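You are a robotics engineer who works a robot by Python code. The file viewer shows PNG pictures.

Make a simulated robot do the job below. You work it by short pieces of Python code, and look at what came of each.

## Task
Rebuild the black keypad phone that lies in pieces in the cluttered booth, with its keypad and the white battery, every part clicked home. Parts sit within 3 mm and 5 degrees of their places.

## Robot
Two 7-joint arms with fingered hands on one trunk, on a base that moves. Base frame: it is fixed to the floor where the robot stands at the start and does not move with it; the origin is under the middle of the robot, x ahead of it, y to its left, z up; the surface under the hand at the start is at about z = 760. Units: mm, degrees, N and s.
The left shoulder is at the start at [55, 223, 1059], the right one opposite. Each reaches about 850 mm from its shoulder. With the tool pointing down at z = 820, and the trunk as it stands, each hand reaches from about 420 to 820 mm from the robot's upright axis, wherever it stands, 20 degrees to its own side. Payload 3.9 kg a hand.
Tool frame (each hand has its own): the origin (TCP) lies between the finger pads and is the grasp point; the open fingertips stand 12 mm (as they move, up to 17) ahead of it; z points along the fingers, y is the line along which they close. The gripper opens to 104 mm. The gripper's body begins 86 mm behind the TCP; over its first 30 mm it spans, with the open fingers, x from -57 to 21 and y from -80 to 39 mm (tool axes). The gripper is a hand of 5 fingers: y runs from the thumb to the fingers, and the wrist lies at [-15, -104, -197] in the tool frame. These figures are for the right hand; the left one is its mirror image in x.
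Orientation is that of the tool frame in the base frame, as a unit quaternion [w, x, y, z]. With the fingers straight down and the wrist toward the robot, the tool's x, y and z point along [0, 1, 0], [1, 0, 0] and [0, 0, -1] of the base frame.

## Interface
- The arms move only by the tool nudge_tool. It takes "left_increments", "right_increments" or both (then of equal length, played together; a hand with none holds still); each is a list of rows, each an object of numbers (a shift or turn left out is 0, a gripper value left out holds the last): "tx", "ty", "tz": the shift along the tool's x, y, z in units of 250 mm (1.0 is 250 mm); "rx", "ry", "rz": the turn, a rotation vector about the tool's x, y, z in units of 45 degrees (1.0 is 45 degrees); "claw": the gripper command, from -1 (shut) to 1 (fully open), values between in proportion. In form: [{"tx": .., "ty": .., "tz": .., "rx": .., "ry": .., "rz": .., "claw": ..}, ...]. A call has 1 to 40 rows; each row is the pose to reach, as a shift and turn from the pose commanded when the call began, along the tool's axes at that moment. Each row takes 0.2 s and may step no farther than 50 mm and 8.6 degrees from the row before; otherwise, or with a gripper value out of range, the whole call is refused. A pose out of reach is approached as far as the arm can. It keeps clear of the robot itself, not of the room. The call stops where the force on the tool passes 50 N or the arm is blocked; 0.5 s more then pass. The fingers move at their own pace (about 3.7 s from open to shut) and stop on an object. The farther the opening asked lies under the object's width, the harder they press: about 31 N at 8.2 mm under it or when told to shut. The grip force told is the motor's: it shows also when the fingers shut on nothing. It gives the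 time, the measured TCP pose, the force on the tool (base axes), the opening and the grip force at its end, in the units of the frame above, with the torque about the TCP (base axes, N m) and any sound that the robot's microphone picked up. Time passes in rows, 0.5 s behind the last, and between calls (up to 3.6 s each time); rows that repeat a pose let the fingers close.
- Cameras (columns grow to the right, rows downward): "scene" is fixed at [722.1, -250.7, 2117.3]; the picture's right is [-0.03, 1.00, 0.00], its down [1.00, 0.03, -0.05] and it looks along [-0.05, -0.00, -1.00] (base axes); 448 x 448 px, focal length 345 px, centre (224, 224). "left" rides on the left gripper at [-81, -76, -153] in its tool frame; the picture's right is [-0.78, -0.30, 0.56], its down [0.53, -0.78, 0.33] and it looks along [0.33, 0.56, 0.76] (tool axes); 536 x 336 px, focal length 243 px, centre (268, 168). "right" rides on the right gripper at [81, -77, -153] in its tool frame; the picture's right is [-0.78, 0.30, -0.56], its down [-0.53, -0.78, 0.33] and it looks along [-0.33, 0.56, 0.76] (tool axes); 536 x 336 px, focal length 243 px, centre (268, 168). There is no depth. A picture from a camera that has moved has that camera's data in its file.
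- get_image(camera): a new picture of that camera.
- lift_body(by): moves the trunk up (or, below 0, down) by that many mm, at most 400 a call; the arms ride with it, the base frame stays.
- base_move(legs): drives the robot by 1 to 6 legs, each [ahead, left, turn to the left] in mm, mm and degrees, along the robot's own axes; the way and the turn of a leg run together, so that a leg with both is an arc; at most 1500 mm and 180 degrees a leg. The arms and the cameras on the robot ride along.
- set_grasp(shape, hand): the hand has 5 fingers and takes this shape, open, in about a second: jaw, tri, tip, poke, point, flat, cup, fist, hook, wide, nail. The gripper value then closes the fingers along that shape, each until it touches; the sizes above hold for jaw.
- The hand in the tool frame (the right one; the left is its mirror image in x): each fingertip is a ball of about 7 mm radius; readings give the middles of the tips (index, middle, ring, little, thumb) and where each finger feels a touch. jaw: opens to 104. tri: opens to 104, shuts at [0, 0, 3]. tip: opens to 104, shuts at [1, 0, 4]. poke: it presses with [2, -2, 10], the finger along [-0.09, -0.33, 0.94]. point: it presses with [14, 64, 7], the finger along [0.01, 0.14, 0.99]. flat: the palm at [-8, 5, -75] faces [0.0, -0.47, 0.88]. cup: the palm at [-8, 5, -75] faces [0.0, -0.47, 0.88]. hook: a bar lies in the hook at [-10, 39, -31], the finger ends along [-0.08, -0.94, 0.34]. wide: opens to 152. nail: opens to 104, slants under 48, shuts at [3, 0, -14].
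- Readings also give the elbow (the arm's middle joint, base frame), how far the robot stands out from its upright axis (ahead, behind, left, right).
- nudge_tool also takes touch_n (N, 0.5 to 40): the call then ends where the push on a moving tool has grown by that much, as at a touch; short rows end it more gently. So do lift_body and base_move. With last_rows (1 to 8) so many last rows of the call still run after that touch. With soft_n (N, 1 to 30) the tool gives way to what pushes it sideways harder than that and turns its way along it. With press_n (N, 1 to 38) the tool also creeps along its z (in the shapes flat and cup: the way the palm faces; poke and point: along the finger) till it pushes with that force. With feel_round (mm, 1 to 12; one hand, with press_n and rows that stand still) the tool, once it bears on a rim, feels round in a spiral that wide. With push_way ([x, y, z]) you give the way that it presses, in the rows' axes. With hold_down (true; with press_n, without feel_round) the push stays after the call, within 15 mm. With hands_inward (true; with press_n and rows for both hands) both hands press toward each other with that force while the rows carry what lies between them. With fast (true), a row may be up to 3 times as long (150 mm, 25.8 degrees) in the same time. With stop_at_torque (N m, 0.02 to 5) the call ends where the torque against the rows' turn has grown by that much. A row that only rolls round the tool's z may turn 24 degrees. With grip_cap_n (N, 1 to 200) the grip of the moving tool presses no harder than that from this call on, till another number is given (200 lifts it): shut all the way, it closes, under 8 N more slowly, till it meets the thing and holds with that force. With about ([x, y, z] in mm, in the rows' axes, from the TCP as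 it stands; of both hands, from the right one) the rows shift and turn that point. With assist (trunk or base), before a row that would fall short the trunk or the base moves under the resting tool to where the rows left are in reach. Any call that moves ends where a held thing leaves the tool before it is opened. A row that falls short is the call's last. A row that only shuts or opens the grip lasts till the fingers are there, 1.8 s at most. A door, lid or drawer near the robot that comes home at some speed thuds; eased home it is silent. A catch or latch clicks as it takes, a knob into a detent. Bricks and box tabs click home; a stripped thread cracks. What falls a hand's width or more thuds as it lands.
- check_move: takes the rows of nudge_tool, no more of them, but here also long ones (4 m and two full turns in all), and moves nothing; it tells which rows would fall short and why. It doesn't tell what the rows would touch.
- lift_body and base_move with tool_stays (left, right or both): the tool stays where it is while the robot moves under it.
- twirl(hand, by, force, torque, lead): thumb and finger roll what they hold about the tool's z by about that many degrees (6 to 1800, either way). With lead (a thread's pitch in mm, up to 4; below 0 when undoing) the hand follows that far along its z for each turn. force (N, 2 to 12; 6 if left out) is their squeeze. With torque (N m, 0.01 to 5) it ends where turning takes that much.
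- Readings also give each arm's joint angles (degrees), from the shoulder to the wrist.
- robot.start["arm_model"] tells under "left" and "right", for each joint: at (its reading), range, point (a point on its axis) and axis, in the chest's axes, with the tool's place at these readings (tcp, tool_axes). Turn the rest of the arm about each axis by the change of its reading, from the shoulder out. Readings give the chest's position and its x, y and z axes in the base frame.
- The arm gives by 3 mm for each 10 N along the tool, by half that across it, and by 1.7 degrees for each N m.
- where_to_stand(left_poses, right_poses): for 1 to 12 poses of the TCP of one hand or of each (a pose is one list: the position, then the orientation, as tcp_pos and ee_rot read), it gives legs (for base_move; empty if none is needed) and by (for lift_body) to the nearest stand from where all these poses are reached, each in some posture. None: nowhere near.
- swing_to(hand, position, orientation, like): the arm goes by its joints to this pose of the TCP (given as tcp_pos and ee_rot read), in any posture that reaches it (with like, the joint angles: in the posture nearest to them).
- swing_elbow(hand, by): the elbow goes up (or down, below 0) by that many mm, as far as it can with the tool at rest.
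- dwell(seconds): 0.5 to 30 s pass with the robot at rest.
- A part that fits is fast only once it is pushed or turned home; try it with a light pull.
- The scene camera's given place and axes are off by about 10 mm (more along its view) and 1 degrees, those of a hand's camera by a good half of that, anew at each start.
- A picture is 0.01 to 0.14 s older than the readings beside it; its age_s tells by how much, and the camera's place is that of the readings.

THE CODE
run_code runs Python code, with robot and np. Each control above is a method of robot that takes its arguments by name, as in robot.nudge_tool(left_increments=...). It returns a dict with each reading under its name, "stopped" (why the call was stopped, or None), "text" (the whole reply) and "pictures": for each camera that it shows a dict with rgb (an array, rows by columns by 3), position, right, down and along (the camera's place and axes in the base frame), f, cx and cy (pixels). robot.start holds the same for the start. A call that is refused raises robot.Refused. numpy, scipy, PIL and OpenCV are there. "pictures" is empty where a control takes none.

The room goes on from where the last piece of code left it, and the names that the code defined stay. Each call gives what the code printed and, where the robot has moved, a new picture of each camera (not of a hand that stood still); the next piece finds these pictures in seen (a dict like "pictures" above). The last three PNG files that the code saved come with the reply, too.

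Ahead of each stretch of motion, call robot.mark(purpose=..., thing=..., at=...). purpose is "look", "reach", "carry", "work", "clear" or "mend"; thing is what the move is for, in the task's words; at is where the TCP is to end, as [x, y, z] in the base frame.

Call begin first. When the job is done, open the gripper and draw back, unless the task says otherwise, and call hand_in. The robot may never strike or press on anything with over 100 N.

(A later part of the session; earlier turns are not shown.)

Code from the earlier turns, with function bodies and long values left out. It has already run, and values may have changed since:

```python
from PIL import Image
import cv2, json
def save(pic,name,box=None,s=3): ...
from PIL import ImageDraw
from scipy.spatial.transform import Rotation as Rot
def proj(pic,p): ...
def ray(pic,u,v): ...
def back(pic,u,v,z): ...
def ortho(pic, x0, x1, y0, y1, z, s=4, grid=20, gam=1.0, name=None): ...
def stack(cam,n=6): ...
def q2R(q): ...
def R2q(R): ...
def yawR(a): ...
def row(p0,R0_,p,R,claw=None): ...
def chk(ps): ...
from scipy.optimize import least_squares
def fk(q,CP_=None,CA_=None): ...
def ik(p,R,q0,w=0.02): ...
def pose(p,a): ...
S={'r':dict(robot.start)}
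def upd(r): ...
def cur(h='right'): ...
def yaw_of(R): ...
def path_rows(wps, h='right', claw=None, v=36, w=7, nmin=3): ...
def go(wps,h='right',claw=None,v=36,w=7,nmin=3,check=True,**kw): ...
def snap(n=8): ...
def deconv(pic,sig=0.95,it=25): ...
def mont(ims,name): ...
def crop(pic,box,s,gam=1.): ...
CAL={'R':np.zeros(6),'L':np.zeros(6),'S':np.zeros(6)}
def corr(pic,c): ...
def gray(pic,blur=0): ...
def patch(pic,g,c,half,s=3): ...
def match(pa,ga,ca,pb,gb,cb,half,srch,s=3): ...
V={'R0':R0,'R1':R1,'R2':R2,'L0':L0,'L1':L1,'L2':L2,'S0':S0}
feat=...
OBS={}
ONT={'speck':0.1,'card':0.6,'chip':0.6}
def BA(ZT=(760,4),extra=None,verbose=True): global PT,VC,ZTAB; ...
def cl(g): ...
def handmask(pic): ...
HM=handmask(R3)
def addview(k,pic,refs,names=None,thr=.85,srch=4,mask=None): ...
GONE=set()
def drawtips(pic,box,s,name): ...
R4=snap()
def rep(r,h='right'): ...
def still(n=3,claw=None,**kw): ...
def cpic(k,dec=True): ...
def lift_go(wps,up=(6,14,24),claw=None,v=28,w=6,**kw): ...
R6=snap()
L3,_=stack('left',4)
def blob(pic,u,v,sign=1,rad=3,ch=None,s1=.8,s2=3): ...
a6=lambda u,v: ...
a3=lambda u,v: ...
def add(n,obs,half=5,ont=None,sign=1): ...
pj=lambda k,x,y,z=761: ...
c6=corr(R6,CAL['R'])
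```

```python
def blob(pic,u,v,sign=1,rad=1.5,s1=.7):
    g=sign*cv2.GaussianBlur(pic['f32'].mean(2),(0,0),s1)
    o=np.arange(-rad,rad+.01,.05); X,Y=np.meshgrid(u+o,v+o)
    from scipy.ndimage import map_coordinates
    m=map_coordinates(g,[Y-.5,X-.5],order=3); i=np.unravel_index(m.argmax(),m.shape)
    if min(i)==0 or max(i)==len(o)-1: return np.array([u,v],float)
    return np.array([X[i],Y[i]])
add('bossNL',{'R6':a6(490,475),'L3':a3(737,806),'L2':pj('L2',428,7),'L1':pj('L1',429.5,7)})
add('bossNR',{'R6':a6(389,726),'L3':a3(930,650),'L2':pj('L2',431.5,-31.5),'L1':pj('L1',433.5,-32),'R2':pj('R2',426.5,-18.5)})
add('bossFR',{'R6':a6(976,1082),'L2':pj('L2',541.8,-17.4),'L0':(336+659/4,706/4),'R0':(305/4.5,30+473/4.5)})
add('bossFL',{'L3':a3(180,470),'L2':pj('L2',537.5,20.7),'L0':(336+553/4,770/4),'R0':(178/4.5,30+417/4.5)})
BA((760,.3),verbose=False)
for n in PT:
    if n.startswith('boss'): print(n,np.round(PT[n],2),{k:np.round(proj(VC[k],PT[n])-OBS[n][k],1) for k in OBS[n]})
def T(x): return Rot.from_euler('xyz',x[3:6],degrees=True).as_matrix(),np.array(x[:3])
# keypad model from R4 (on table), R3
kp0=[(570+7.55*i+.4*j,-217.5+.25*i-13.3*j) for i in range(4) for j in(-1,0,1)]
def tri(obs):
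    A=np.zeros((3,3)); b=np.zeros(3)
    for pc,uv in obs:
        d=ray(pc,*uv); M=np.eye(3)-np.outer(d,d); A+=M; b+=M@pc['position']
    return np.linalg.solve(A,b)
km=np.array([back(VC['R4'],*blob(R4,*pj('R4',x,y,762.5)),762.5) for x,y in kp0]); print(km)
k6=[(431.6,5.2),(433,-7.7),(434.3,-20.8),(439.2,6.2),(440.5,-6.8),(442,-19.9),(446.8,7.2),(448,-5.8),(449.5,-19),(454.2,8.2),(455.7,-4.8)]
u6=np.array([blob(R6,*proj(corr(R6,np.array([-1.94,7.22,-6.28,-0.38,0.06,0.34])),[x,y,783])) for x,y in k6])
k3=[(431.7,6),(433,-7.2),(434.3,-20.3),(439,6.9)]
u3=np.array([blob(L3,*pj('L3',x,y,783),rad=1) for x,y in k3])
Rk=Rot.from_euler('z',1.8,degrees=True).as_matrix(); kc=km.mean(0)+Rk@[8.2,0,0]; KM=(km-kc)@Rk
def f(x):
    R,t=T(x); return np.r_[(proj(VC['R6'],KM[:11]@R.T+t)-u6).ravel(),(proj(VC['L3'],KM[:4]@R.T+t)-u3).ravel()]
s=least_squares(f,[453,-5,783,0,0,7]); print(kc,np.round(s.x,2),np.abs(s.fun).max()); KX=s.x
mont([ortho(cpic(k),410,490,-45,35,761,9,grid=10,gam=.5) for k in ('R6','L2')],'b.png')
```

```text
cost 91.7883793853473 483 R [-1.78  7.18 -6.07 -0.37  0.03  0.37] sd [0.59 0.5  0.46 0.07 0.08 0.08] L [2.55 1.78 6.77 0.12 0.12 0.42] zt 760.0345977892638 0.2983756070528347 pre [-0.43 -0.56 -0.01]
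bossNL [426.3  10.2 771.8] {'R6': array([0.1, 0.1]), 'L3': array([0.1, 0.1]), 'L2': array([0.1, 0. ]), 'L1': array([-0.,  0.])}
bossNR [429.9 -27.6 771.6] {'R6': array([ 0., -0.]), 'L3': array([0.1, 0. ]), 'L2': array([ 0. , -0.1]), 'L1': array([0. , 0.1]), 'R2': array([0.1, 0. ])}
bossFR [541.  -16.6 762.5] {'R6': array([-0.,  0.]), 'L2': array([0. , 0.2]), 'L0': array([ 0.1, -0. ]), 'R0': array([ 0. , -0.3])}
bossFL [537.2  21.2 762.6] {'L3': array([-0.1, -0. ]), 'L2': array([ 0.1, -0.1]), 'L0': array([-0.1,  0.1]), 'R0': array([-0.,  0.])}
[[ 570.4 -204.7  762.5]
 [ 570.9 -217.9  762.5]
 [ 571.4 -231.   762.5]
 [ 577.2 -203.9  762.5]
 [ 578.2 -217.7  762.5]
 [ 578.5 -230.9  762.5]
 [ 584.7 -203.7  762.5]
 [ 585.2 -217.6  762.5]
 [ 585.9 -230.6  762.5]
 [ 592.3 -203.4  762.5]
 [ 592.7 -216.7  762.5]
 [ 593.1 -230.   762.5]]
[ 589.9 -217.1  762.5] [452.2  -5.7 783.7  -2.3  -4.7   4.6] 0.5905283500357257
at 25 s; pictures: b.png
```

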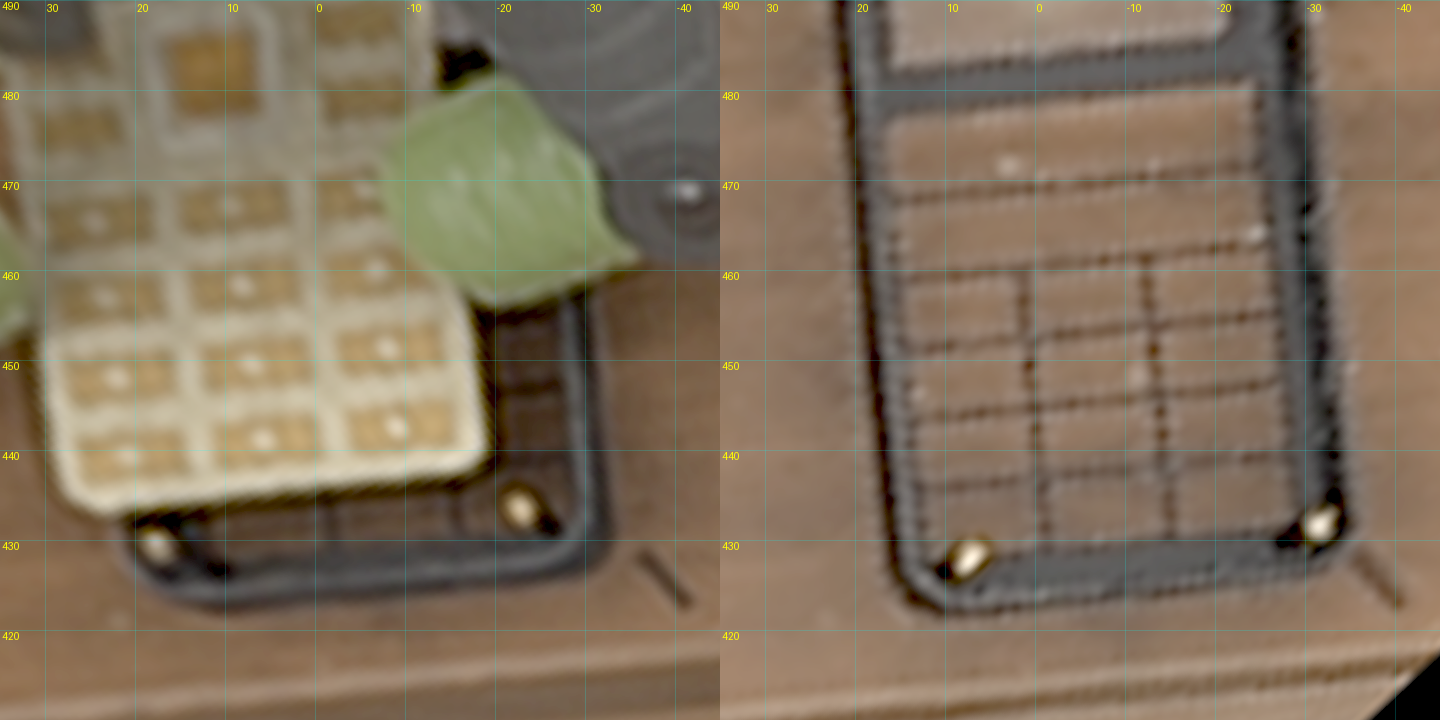

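```python
SH=np.array([483.6,-3.2]); SY=5.66
p,R=cur(); Rn=Rot.from_euler('z',.8,degrees=True).as_matrix()@R
r=go([(p+[1.9,-.4,-5],Rn),(p+[1.9,-.4,-20],Rn)],v=2.5,touch_n=1.5)
R7=snap(); drawtips(R7,(200,120,350,290),7,'a.png')
L4,_=stack('left',4); crop(L4,(400,80,536,200),8,.7).save('b.png')
```

```text
t 27.7 | p [454.6  -6.8 763.7] yaw 96.1 z [0. 0.] F [0.0, -0.4, 0.2] gap 34.2 grip 4.6 tips [1.8, 24.0, -12.9] [2.5, -27.5, -13.9]
    right_touch: [[-1.5, 20.0, -7.1], -, -, -, [-2.1, -21.2, -6.7]]
    stopped in row 9 (right hand): the force on the tool changed by as much as was asked; the commanded pose now lies on the row's line, as far along as the tool got
at 28 s; pictures: scene, right, a.png, b.png
```

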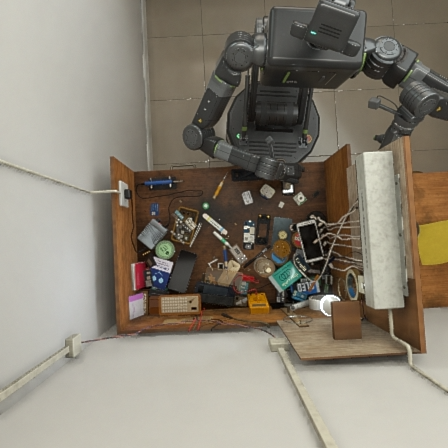

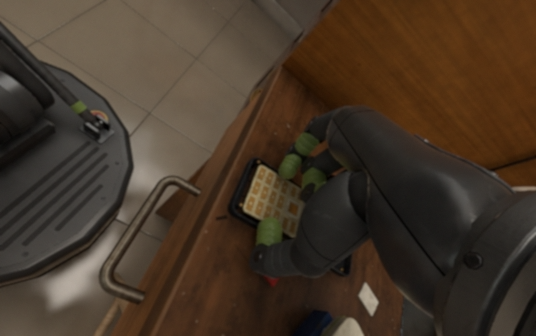

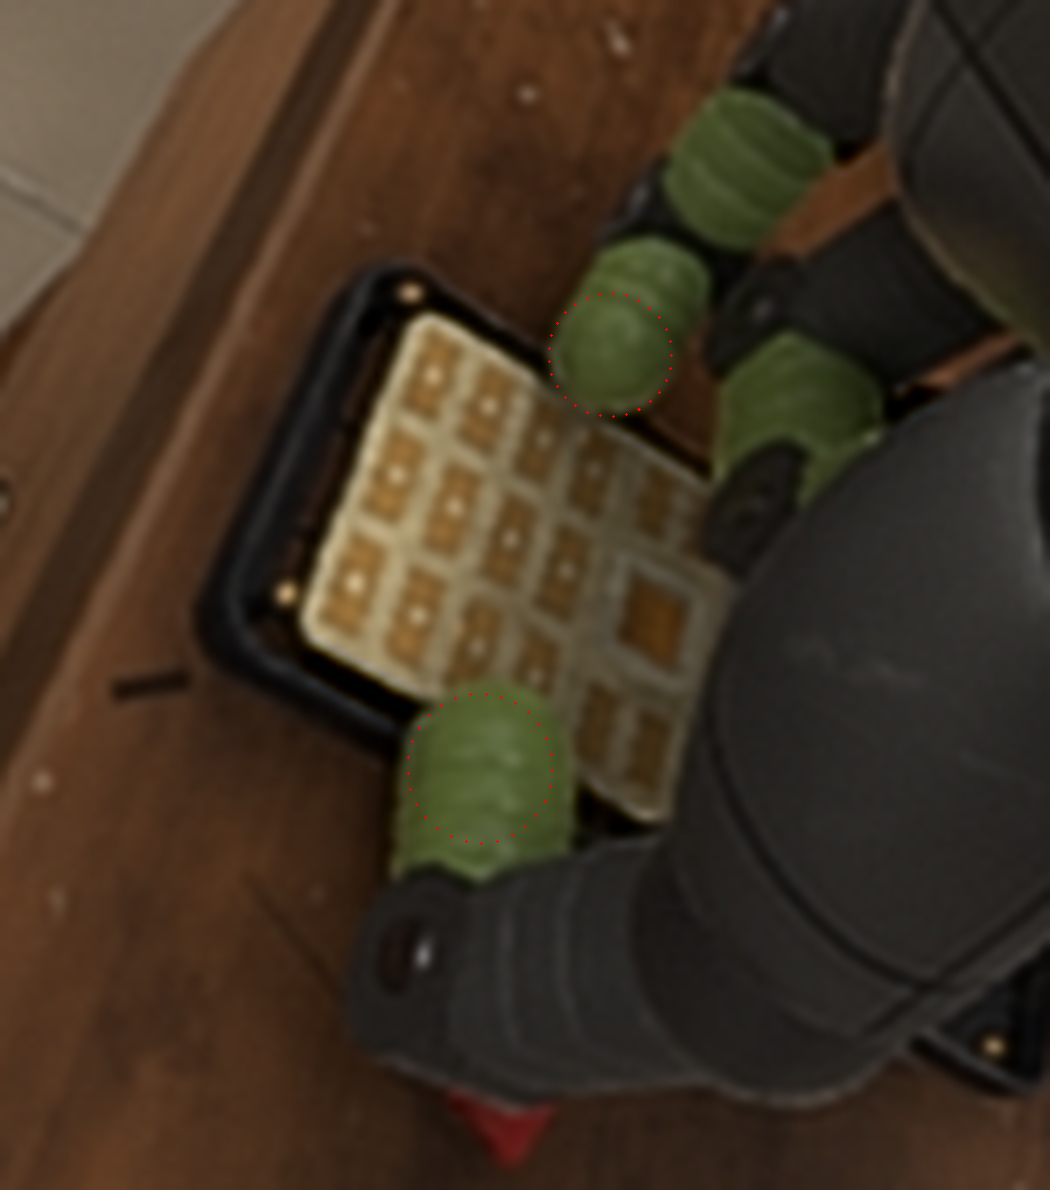

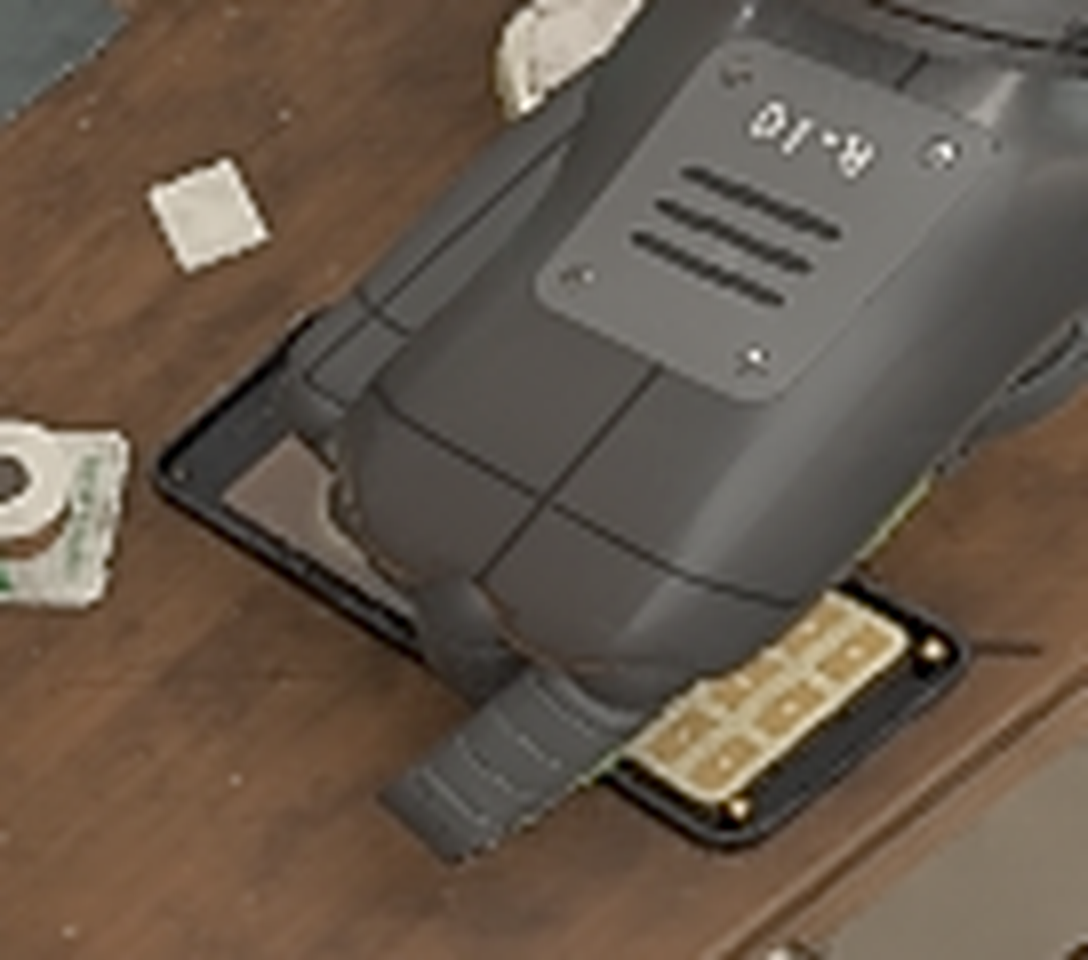

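```python
def locate(pic,kind,refs,names=None,sig=(1,1,1,.15,.15,.15),verbose=True,mask=None,srch=4):
    pc=corr(pic,CAL[kind]); X=[];U=[];N=[]
    for n in (names or PT):
        if n in GONE: continue
        c=PT[n]; uv=proj(pc,c)
        if not(5<uv[0]<531 and 5<uv[1]<331) or (kind=='R' and (HM if mask is None else mask)[int(uv[1]),int(uv[0])]): continue
        rk=[a for a in refs if a in OBS[n]]
        if not rk: continue
        rk=rk[0]; ca=back(VC[rk],*OBS[n][rk],c[2])
        m,sc=match(VC[rk],gray(V[rk]),ca,pc,gray(pic),ca,min(feat[n][2],20),srch)
        if m is not None and sc>.9: X.append(c);U.append(proj(pc,m));N.append(n)
    X=np.array(X);U=np.array(U)
    if len(N)==0: print('no features'); return pc
    s=least_squares(lambda c:np.r_[((proj(corr(pc,c),X)-U)/.2).ravel(),c/np.array(sig)],np.zeros(6),loss='soft_l1',f_scale=2)
    q=corr(pc,s.x)
    if verbose:
        c=back(pc,*( (280,200) if kind=='R' else (470,150)),762); c2=back(q,*proj(pc,c),762)
        print(kind,N,'shift',np.round(c2-c,2)[:2],'rms',round(float(np.sqrt(np.mean(s.fun[:-6]**2))*.2),2))
    return q
GONE|={'key','nav','bossNL','bossNR','bossFL','bossFR','scr'}
c7=locate(R7,'R',['R6']); l4=locate(L4,'L',['L3','L2'])
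for n in('bossNL','bossNR'): print(n,tri([(c7,blob(R7,*proj(c7,PT[n]))),(l4,blob(L4,*proj(l4,PT[n])))]),PT[n])
u7=np.array([blob(R7,*u) for u in u6]); 
u4=np.array([blob(L4,*a3(*u),rad=1) for u in [(722,765),(790,707),(855,652),(675,733)]])
def f(x):
    R,t=T(x); return np.r_[(proj(c7,KM[:11]@R.T+t)-u7).ravel(),(proj(l4,KM[:4]@R.T+t)-u4).ravel()]
s=least_squares(f,[453,-5,773,0,0,7]); print(np.round(s.x,2),np.abs(s.fun).max())
def loc(p): 
    a=np.radians(SY); d=np.asarray(p)[:2]-SH; return np.array([d@[np.cos(a),np.sin(a)],d@[-np.sin(a),np.cos(a)]])
print(loc(s.x))
```

```text
R ['card', 'sq0', 'sq3', 'sq4', 'sq5', 'sq6'] shift [-1.6  0.5] rms 0.1
L ['card', 'speck', 'g1', 'g2', 'b1', 'b2', 'wick', 'sq1', 'sq3'] shift [-0.3  0.1] rms 0.08
bossNL [426.2  10.2 771.6] [426.3  10.2 771.8]
bossNR [430.  -27.6 771.5] [429.9 -27.6 771.6]
[454.1  -6.2 771.1  -1.9  -5.4   5. ] 0.7314998982925545
[-29.6  -0.1]
at 28 s; pictures: none, as the robot has not moved
```

```python
r=still(2,claw=cl(46))
R8=snap(); drawtips(R8,(200,120,350,290),7,'a.png')
L5,_=stack('left',4); crop(L5,(400,80,536,200),8,.7).save('b.png')
c8=locate(R8,'R',['R6']); l5=locate(L5,'L',['L3','L2'])
def dc(c): q=dict(c); q['rgb']=deconv(c)['rgb']; return q
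mont([ortho(k,410,490,-45,35,763,9,grid=10,gam=.6) for k in (dc(c8),l5)],'c.png')
```

```text
t 29.4 | p [454.9  -5.7 762.8] yaw 96.1 z [0. 0.] F [0.2, 0.6, -0.5] gap 45.0 grip 0.0 tips [0.8, 30.2, -14.4] [1.7, -31.2, -14.2]
    left_mean force: [0.1, 0.1, -0.01]
    right_mean force: [-0.04, 0.25, 0.24]
R ['card', 'sq0', 'sq3', 'sq4', 'sq5', 'sq6'] shift [-1.1 -0.1] rms 0.11
L ['card', 'speck', 'g1', 'g2', 'b1', 'b2', 'wick', 'sq1', 'sq3'] shift [-0.3  0.1] rms 0.09
at 29 s; pictures: scene, right, a.png, b.png, c.png
```

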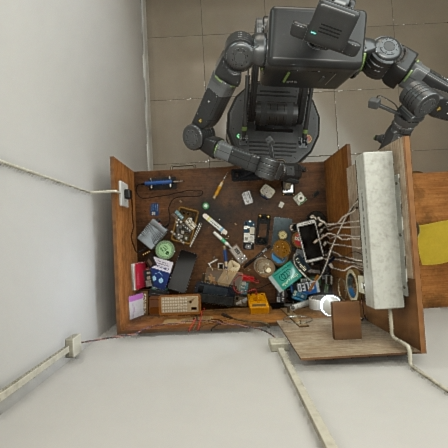

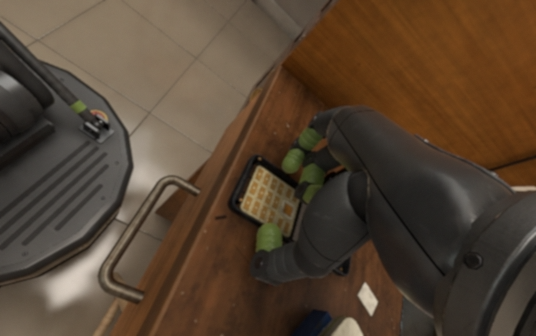

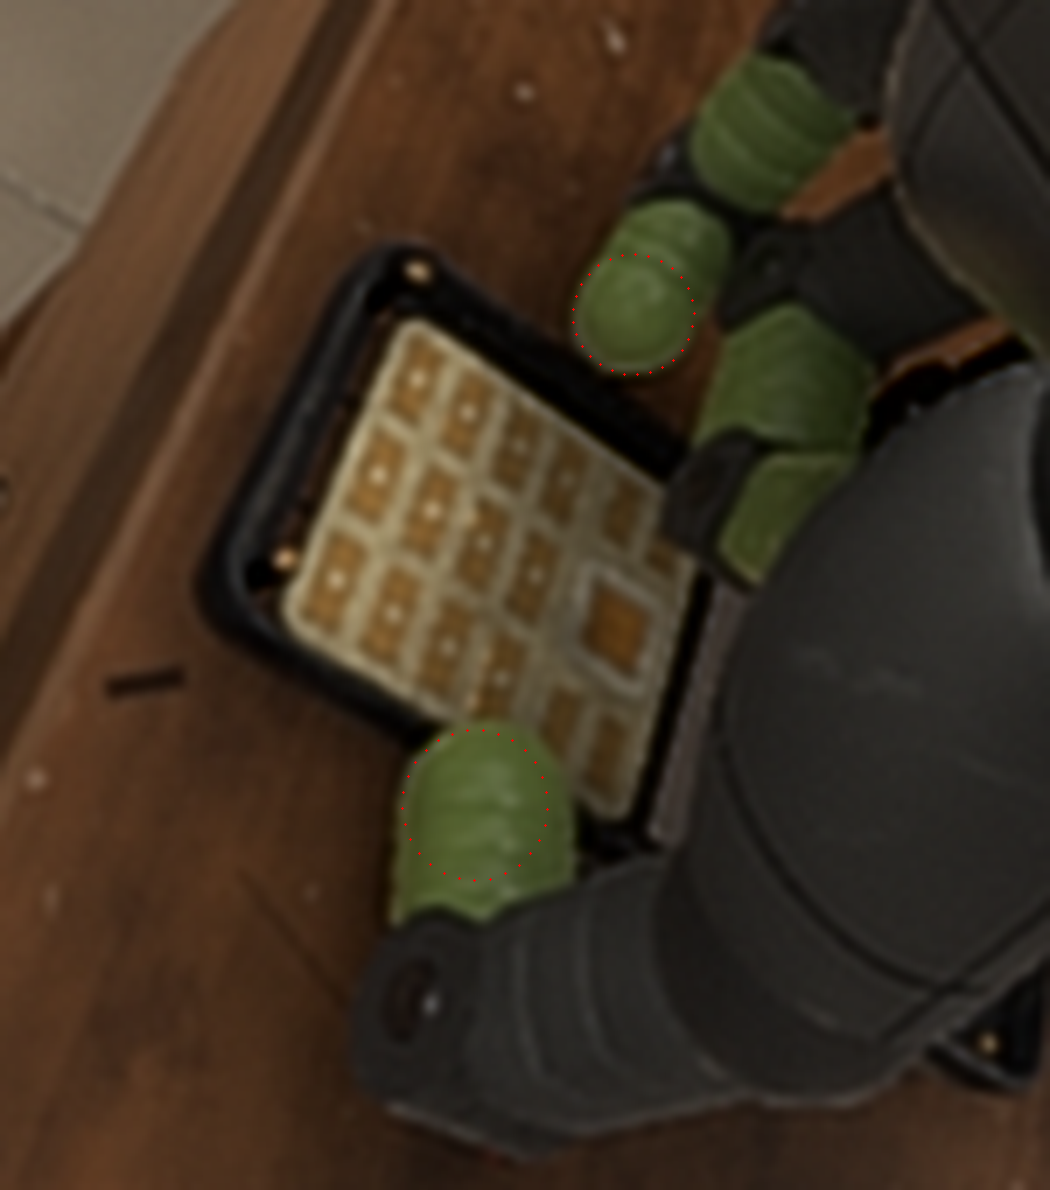

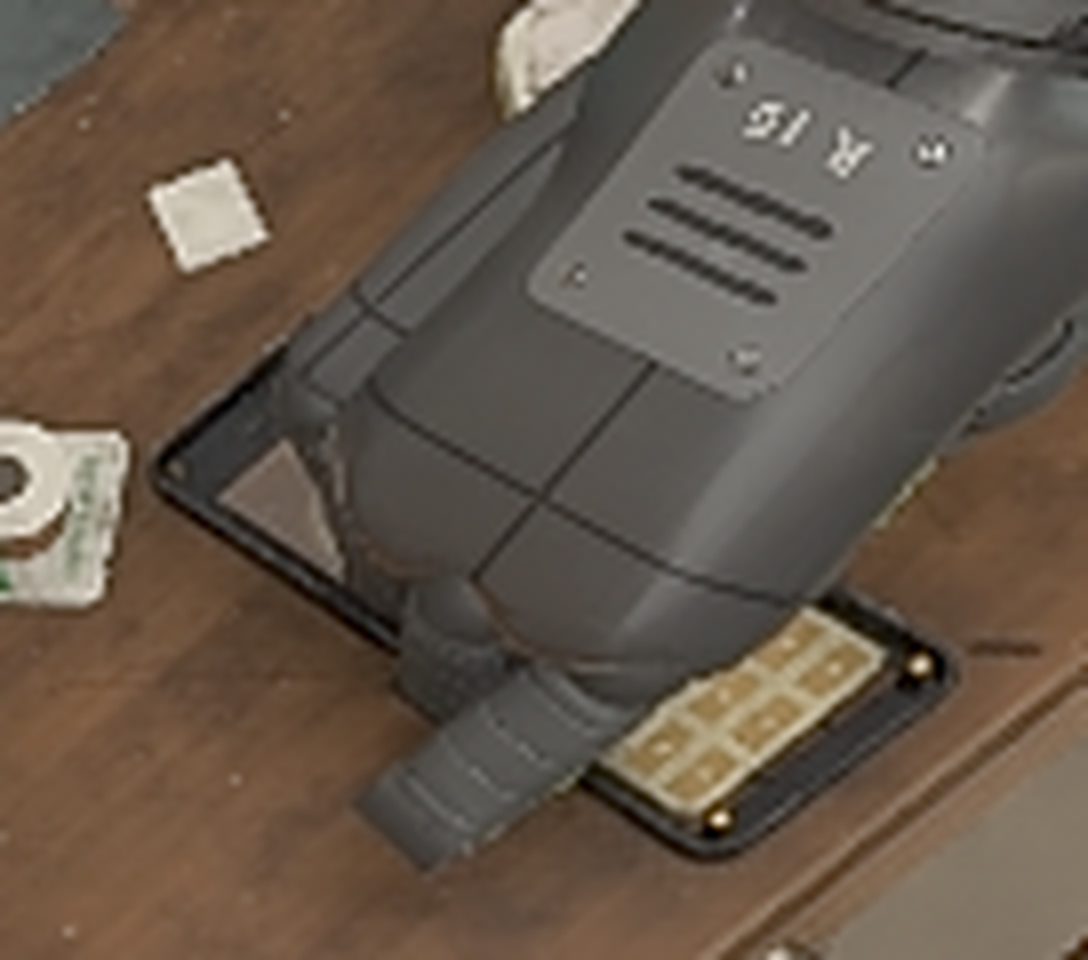

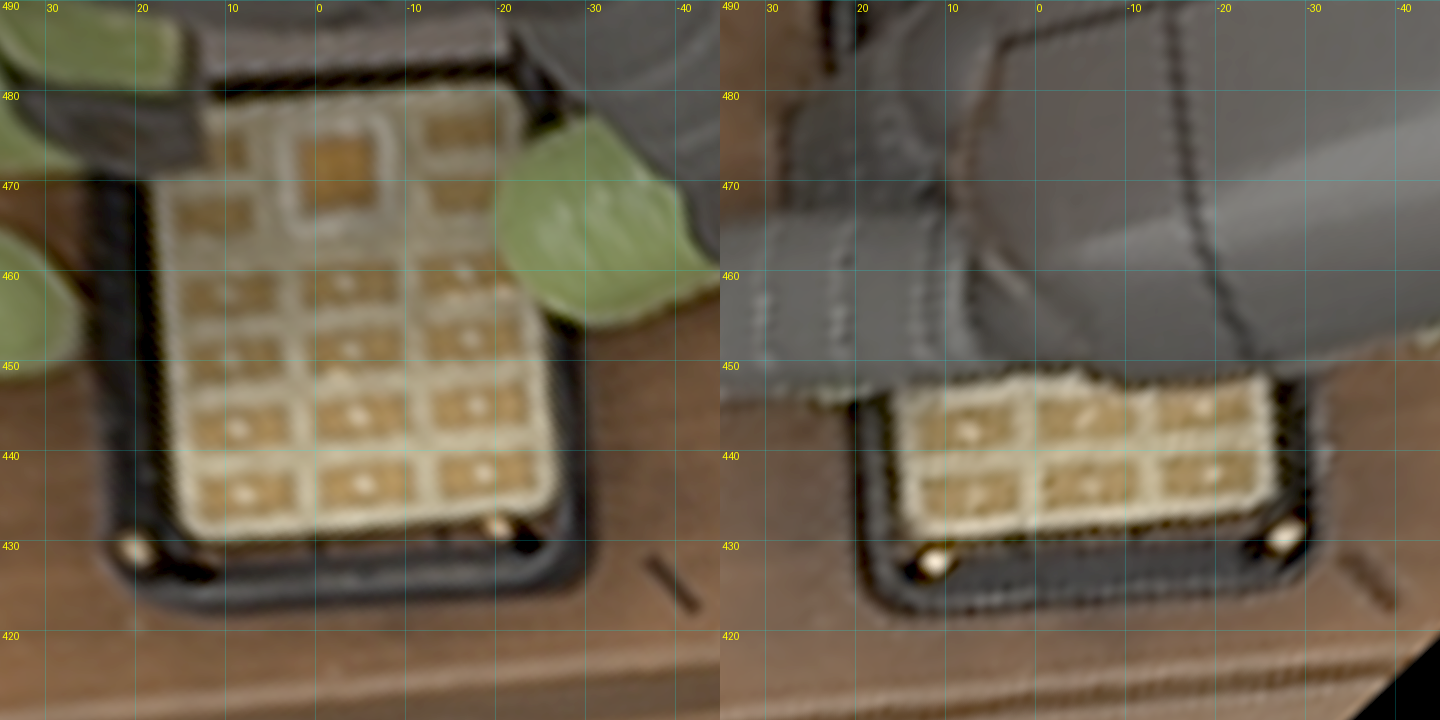

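```python
BM={'NL':(-55.75,19,771.7),'NR':(-55.75,-19,771.7),'FL':(55.75,19,762.55),'FR':(55.75,-19,762.55)}
def W(l,x=None):
    x=np.r_[SH,SY] if x is None else x; a=np.radians(x[2]); l=np.asarray(l,float)
    return np.stack([x[0]+l[...,0]*np.cos(a)-l[...,1]*np.sin(a),x[1]+l[...,0]*np.sin(a)+l[...,1]*np.cos(a),l[...,2]],-1)
def fitshell(obs):
    global SH,SY
    s=least_squares(lambda x:np.concatenate([proj(c,W(BM[n],x))-u for c,n,u in obs]),np.r_[SH,SY]); SH=s.x[:2]; SY=s.x[2]; print('shell',np.round(s.x,2),np.round(s.fun,1))
b7=lambda u,v:(200+u/7,120+v/7)
fitshell([(c8,'NL',blob(R8,*b7(417,270))),(c8,'NR',blob(R8,*b7(286,556))),(c8,'FR',blob(R8,*b7(988,1042))),(l5,'NL',blob(L5,*a3(719,819))),(l5,'NR',blob(L5,*a3(921,665)))])
u8=np.array([blob(R8,*proj(c8,[x,y,763])) for x,y in [(435,8),(436.2,-5.4),(437.4,-18.6),(442.4,8.5),(443.7,-4.6),(445,-17.9),(450,9.4),(451.2,-3.9),(452.4,-17.2),(457.4,10),(458.6,-3.3),(459.6,-16.3)]])
u5=np.array([blob(L5,*proj(l5,[x,y,763]),rad=1) for x,y in [(435,7),(436,-6.2),(437.3,-19.5),(442.2,7.4),(443.6,-5.6),(444.7,-18.6)]])
def f(x):
    R,t=T(x); return np.r_[(proj(c8,KM@R.T+t)-u8).ravel(),(proj(l5,KM[:6]@R.T+t)-u5).ravel()]
s=least_squares(f,[453,-5,763,0,0,5]); print(np.round(s.x,2),np.abs(s.fun).max(),loc(s.x)); KX=s.x
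```

```text
shell [483.2  -2.    3.7] [ 0.1 -0.   0.3  0.2 -0.5 -0.1  0.  -0.   0.2  0.1]
[455.   -4.5 764.5  -0.9  -1.4   4.4] 0.5858832376746932 [-28.3  -0.7]
at 29 s; pictures: none, as the robot has not moved
```

```python
robot.mark(purpose='work',thing='keypad',at=[456,-4,758])
def rows_abs(lst,**kw):
    p0,R0_=cur()
    r=upd(robot.nudge_tool(right_increments=[row(p0,R0_,a[0],R0_ if a[1] is None else a[1],a[2]) for a in lst],**kw)); rep(r); return r
p,R=cur(); t=np.array([457,-3.8,767.])
r=rows_abs([(p+[0,0,3],None,None)]+[(t,yawR(94),cl(4))]*4,grip_cap_n=10)
p,R=cur()
r=go([(p+[0,0,-13],R)],v=2.5,touch_n=2)
R9=snap(); drawtips(R9,(200,120,350,290),7,'a.png')
```

```text
t 31.0 | p [457.4  -4.  766.9] yaw 94.5 z [0.1 0. ] F [0.5, 0.3, 0.3] gap 17.8 grip 0.0 tips [3.5, 13.5, -13.3] [2.2, -17.6, -14.8]
    left_mean force: [-0.33, -0.09, -0.13]
    right_mean force: [0.12, -0.02, -0.04]
t 33.4 | p [456.9  -4.4 759.7] yaw 94.5 z [0.1 0. ] F [0.0, -0.9, -0.2] gap 4.5 grip 0.1 tips [3.9, 9.3, -13.4] [2.9, -10.2, -15.0]
    right_touch: [[-0.8, 29.3, -19.0], -, -, -, -]
    stopped in row 8 (right hand): the force on the tool changed by as much as was asked; the commanded pose now lies on the row's line, as far along as the tool got
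at 33 s; pictures: scene, right, a.png
```

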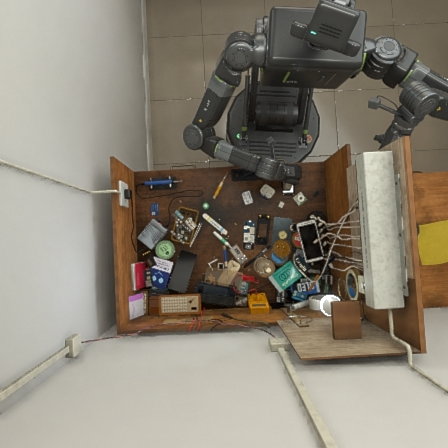

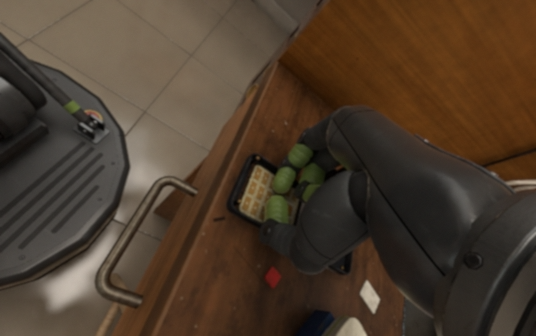

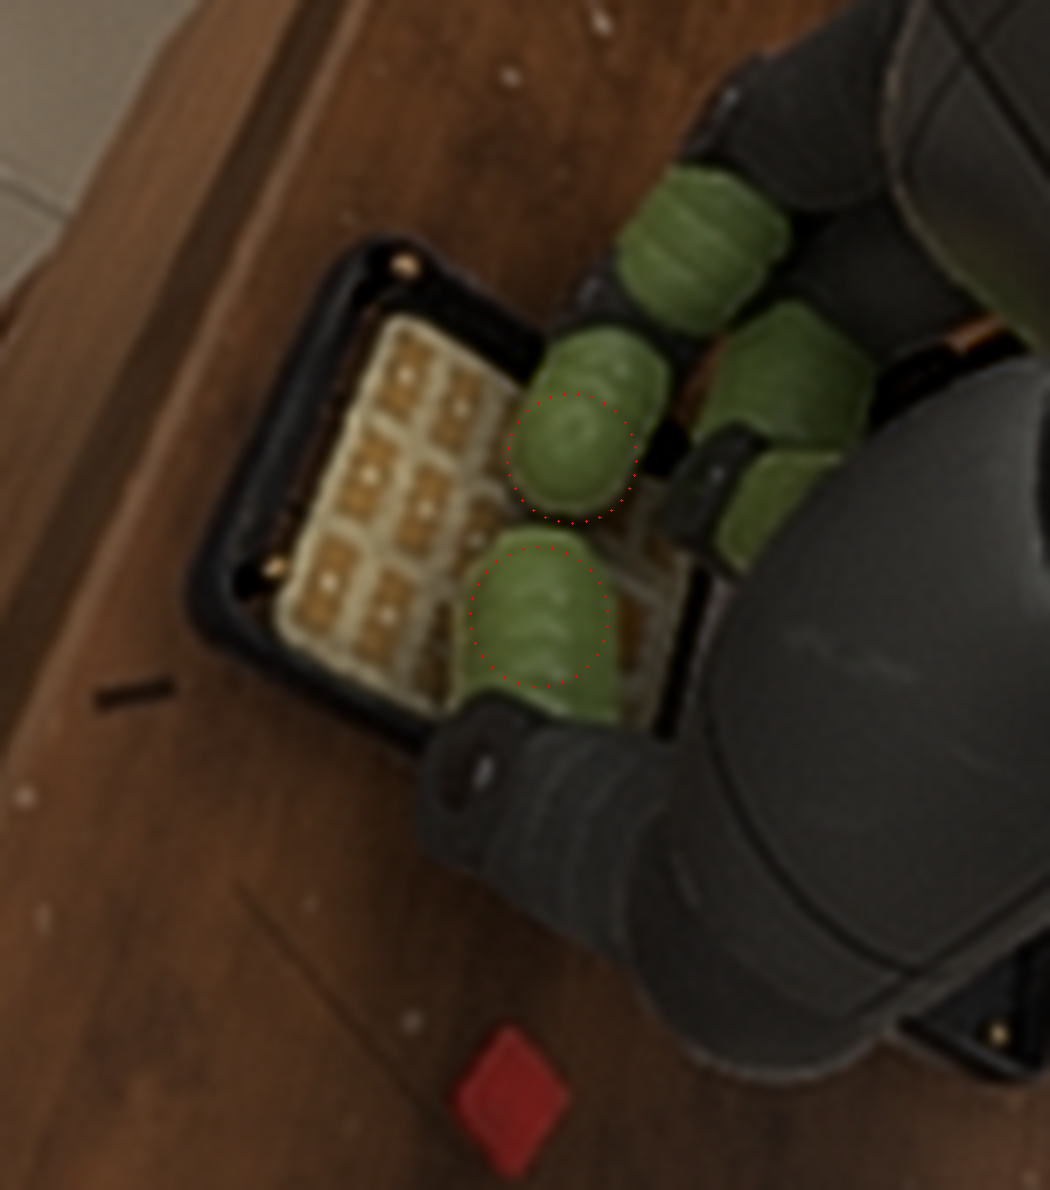

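```python
r=still(5,press_n=8)
R9=snap(); L6,_=stack('left',4)
c9=locate(R9,'R',['R6']); l6=locate(L6,'L',['L3','L2'])
mont([ortho(k,410,490,-45,35,763,9,grid=10,gam=.6) for k in (dc(c9),l6)],'c.png')
```

```text
t 34.6 | p [457.3  -3.4 757.6] yaw 94.6 z [0.1 0.7] F [-0.1, -0.3, 8.9] gap 4.4 grip 0.0 tips [3.9, 9.3, -13.4] [2.9, -10.2, -15.0]
    left_mean force: [0.06, -0.12, 0.07]
    right_mean force: [0.08, -0.12, 6.7]
    right_touch: [[1.5, 25.3, -11.9], -, -, -, -]
R ['card', 'sq0', 'sq1', 'sq3', 'sq4', 'sq5', 'sq6'] shift [-0.4  0.3] rms 0.14
L ['card', 'speck', 'g1', 'g2', 'b1', 'b2', 'wick', 'sq1', 'sq3'] shift [-0.3  0.1] rms 0.1
at 35 s; pictures: scene, c.png
```

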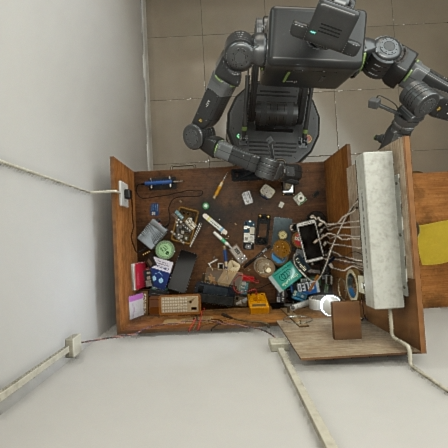

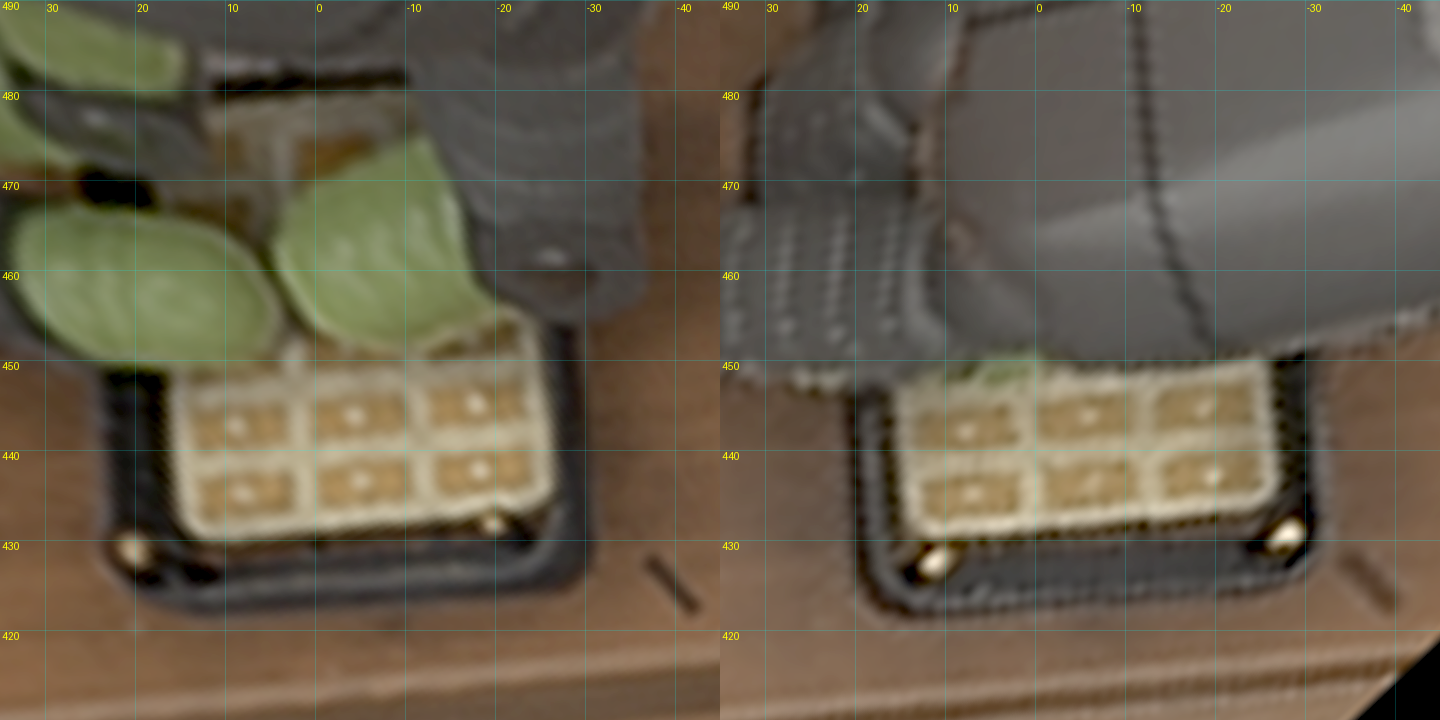

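```python
p,R=cur()
def poke_at(xy,z,R): return np.array([xy[0],xy[1],z])-R@[2,-2,10]
Rp=yawR(94)
t=poke_at((456,-4.4),782,Rp)
r=go([(p+[0,0,10],R),(t,Rp)],v=14)
r=upd(robot.set_grasp(shape='poke',hand='right')); rep(r); print(r['right_fingertips'])
r=go([(poke_at((456,-4.4),760,Rp),Rp)],v=5,touch_n=2)
R10=snap(); drawtips(R10,(200,120,350,290),7,'a.png')
```

```text
t 36.1 | p [457.6  -2.5 789.5] yaw 93.4 z [-0.1 -0.3] F [-0.3, -0.6, -0.6] gap 4.7 grip 0.0 tips [3.0, 10.0, -12.8] [2.3, -9.9, -14.6]
t 37.7 | p [457.7  -2.8 790.2] yaw 93.6 z [-0.1 -0.3] F [0.6, -0.8, -0.3] gap 0.0 grip 0.0 tips [2.6, -4.5, 0.7] [15.2, 3.3, -36.6]
[[2.6, -4.5, 0.7], [-8.8, -3.6, -44.7], [-25.6, -7.0, -51.3], [-38.4, -8.5, -56.8], [15.2, 3.3, -36.6]]
t 39.6 | p [456.6  -1.3 776.5] yaw 94.0 z [-0.2 -0.6] F [-0.1, 0.4, 2.0] gap 0.0 grip 0.0 tips [2.2, -0.1, 2.0] [5.6, -3.4, -41.8]
    right_touch: [[4.9, 3.8, 11.4], -, -, -, -]
    stopped in row 7 (right hand): the force on the tool changed by as much as was asked; the commanded pose now lies on the row's line, as far along as the tool got
at 40 s; pictures: scene, right, a.png
```

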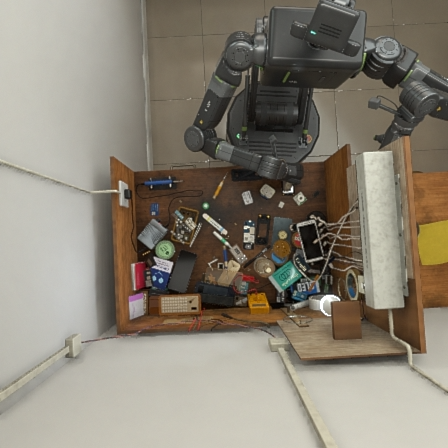

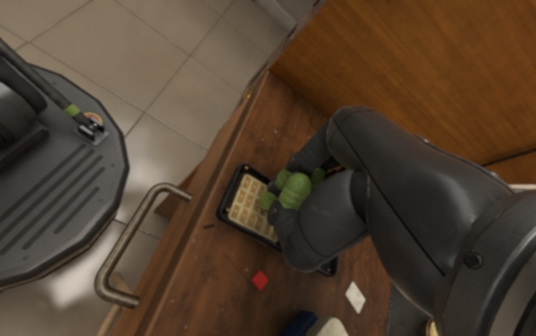

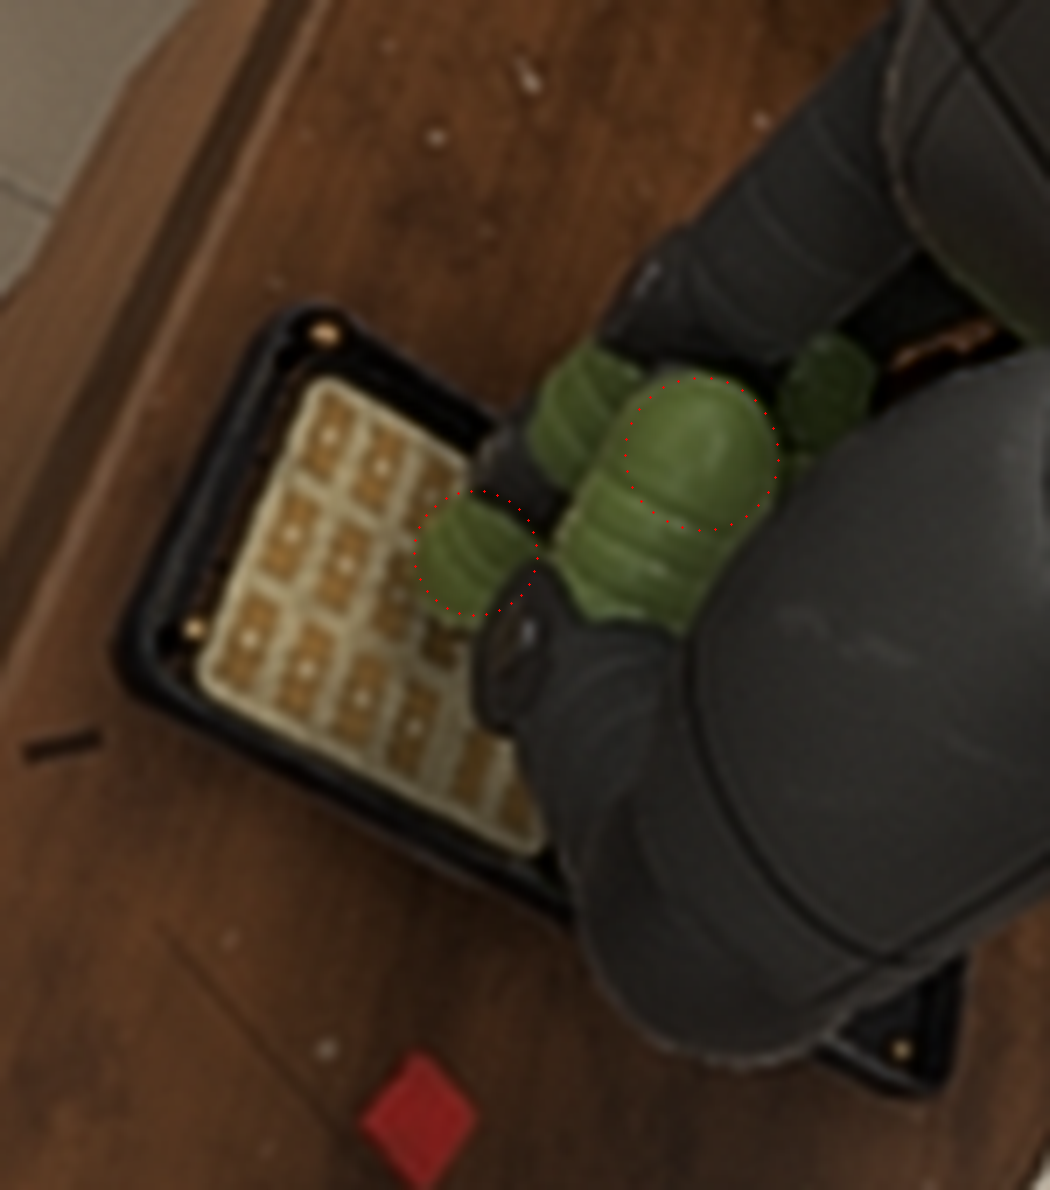

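```python
p,R=cur()
r=rows_abs([(p+[-.7*i,.15*i,0],None,None) for i in(1,2,3)])
def both(refs=('R6',),n=8):
    a=snap(n); b,_=stack('left',4)
    return locate(a,'R',list(refs)),locate(b,'L',['L3','L2'])
def reshell(c,l,names=('NL','NR','FR'),ln=('NL','NR'),rad=2.5):
    fitshell([(c,n,blob(c,*proj(c,W(BM[n])),rad=rad)) for n in names]+[(l,n,blob(l,*proj(l,W(BM[n])),rad=rad*.6)) for n in ln])
c,l=both(); reshell(c,l)
mont([ortho(k,410,490,-45,35,764,9,grid=10,gam=.6) for k in (dc(c),l)],'c.png')
```

```text
t 40.6 | p [456.5  -1.5 774.7] yaw 94.0 z [-0.2 -0.6] F [1.2, 0.4, 1.2] gap 0.0 grip 0.1 tips [2.2, -0.1, 2.0] [5.6, -3.4, -41.8]
    right_touch: [[5.0, 3.7, 11.2], -, -, -, -]
R ['card', 'sq0', 'sq1', 'sq3', 'sq4', 'sq5', 'sq6'] shift [-1.1  0.6] rms 0.1
L ['card', 'speck', 'g1', 'g2', 'b1', 'b2', 'wick', 'sq1', 'sq3'] shift [-0.2  0.1] rms 0.11
shell [482.7  -1.6   4. ] [ 0.4  0.5 -0.4 -0.4  0.2 -0.1  0.3  0.3 -0.2 -0.3]
at 41 s; pictures: scene, c.png
```

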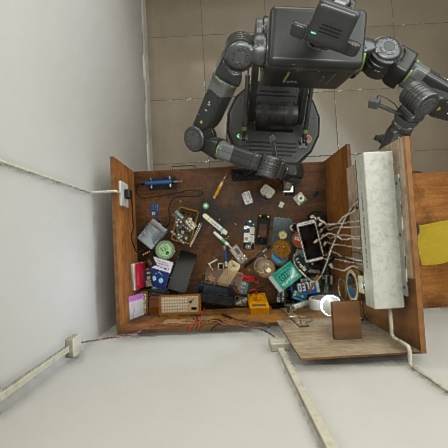

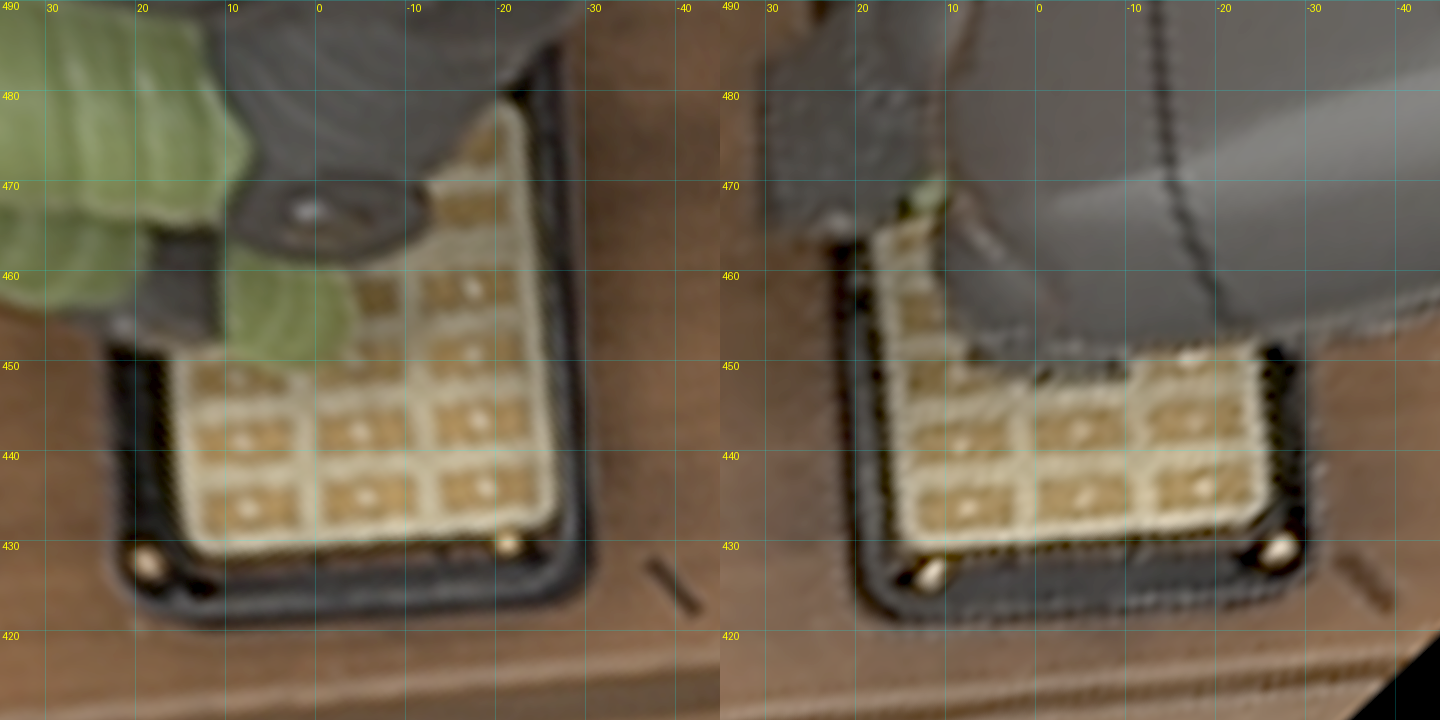

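```python
r=still(5,press_n=10,push_way=[0,0,1])
def lortho(pic,x,z,box=(-70,70,-35,35),s=8,gam=.6,grid=10):
    x0,x1,y0,y1=box
    xs=x1-(np.arange(int((x1-x0)*s))+.5)/s; ys=y1-(np.arange(int((y1-y0)*s))+.5)/s
    X,Y=np.meshgrid(xs,ys,indexing='ij')
    uv=proj(pic,W(np.stack([X,Y,np.full_like(X,z)],-1),x)).astype(np.float32)-0.5
    im=cv2.remap(pic['rgb'],uv[...,0],uv[...,1],cv2.INTER_CUBIC)
    im=Image.fromarray((255*(im/255.)**gam).astype(np.uint8)); d=ImageDraw.Draw(im,'RGBA')
    for a in range(int(np.ceil(x0/grid))*grid,int(x1)+1,grid):
        d.line([(0,(x1-a)*s),(im.width,(x1-a)*s)],fill=(0,255,255,60)); d.text((2,(x1-a)*s),str(a),fill=(255,255,0))
    for a in range(int(np.ceil(y0/grid))*grid,int(y1)+1,grid):
        d.line([((y1-a)*s,0),((y1-a)*s,im.height)],fill=(0,255,255,60)); d.text(((y1-a)*s+2,2),str(a),fill=(255,255,0))
    return im
c,l=both(); reshell(c,l)
X0=np.array([483.6,-3.2,5.66])
mont([lortho(VC['L2'],X0,761,(-65,10,-30,30),9),lortho(dc(c),None,764.3,(-65,10,-30,30),9),lortho(l,None,764.3,(-65,10,-30,30),9)],'c.png')
```

```text
t 41.9 | p [455.4  -1.3 774.5] yaw 93.9 z [0.1 0.2] F [-0.4, 0.6, 10.9] gap 0.0 grip 0.1 tips [1.7, -1.1, 3.2] [5.6, -3.4, -41.8]
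    left_mean force: [-0.2, -0.29, 0.2]
    right_mean force: [0.36, 0.43, 9.07]
    right_touch: [[5.2, 3.2, 9.8], -, -, -, -]
R ['card', 'sq0', 'sq1', 'sq4', 'sq5', 'sq6'] shift [-1.9 -0.9] rms 0.14
L ['card', 'speck', 'g1', 'g2', 'b1', 'b2', 'wick', 'sq1', 'sq3'] shift [-0.3  0.2] rms 0.09
shell [482.4  -1.6   4. ] [ 0.4  0.3 -0.3 -0.3  0.  -0.1  0.2  0.2 -0.1 -0.2]
at 42 s; pictures: scene, c.png
```

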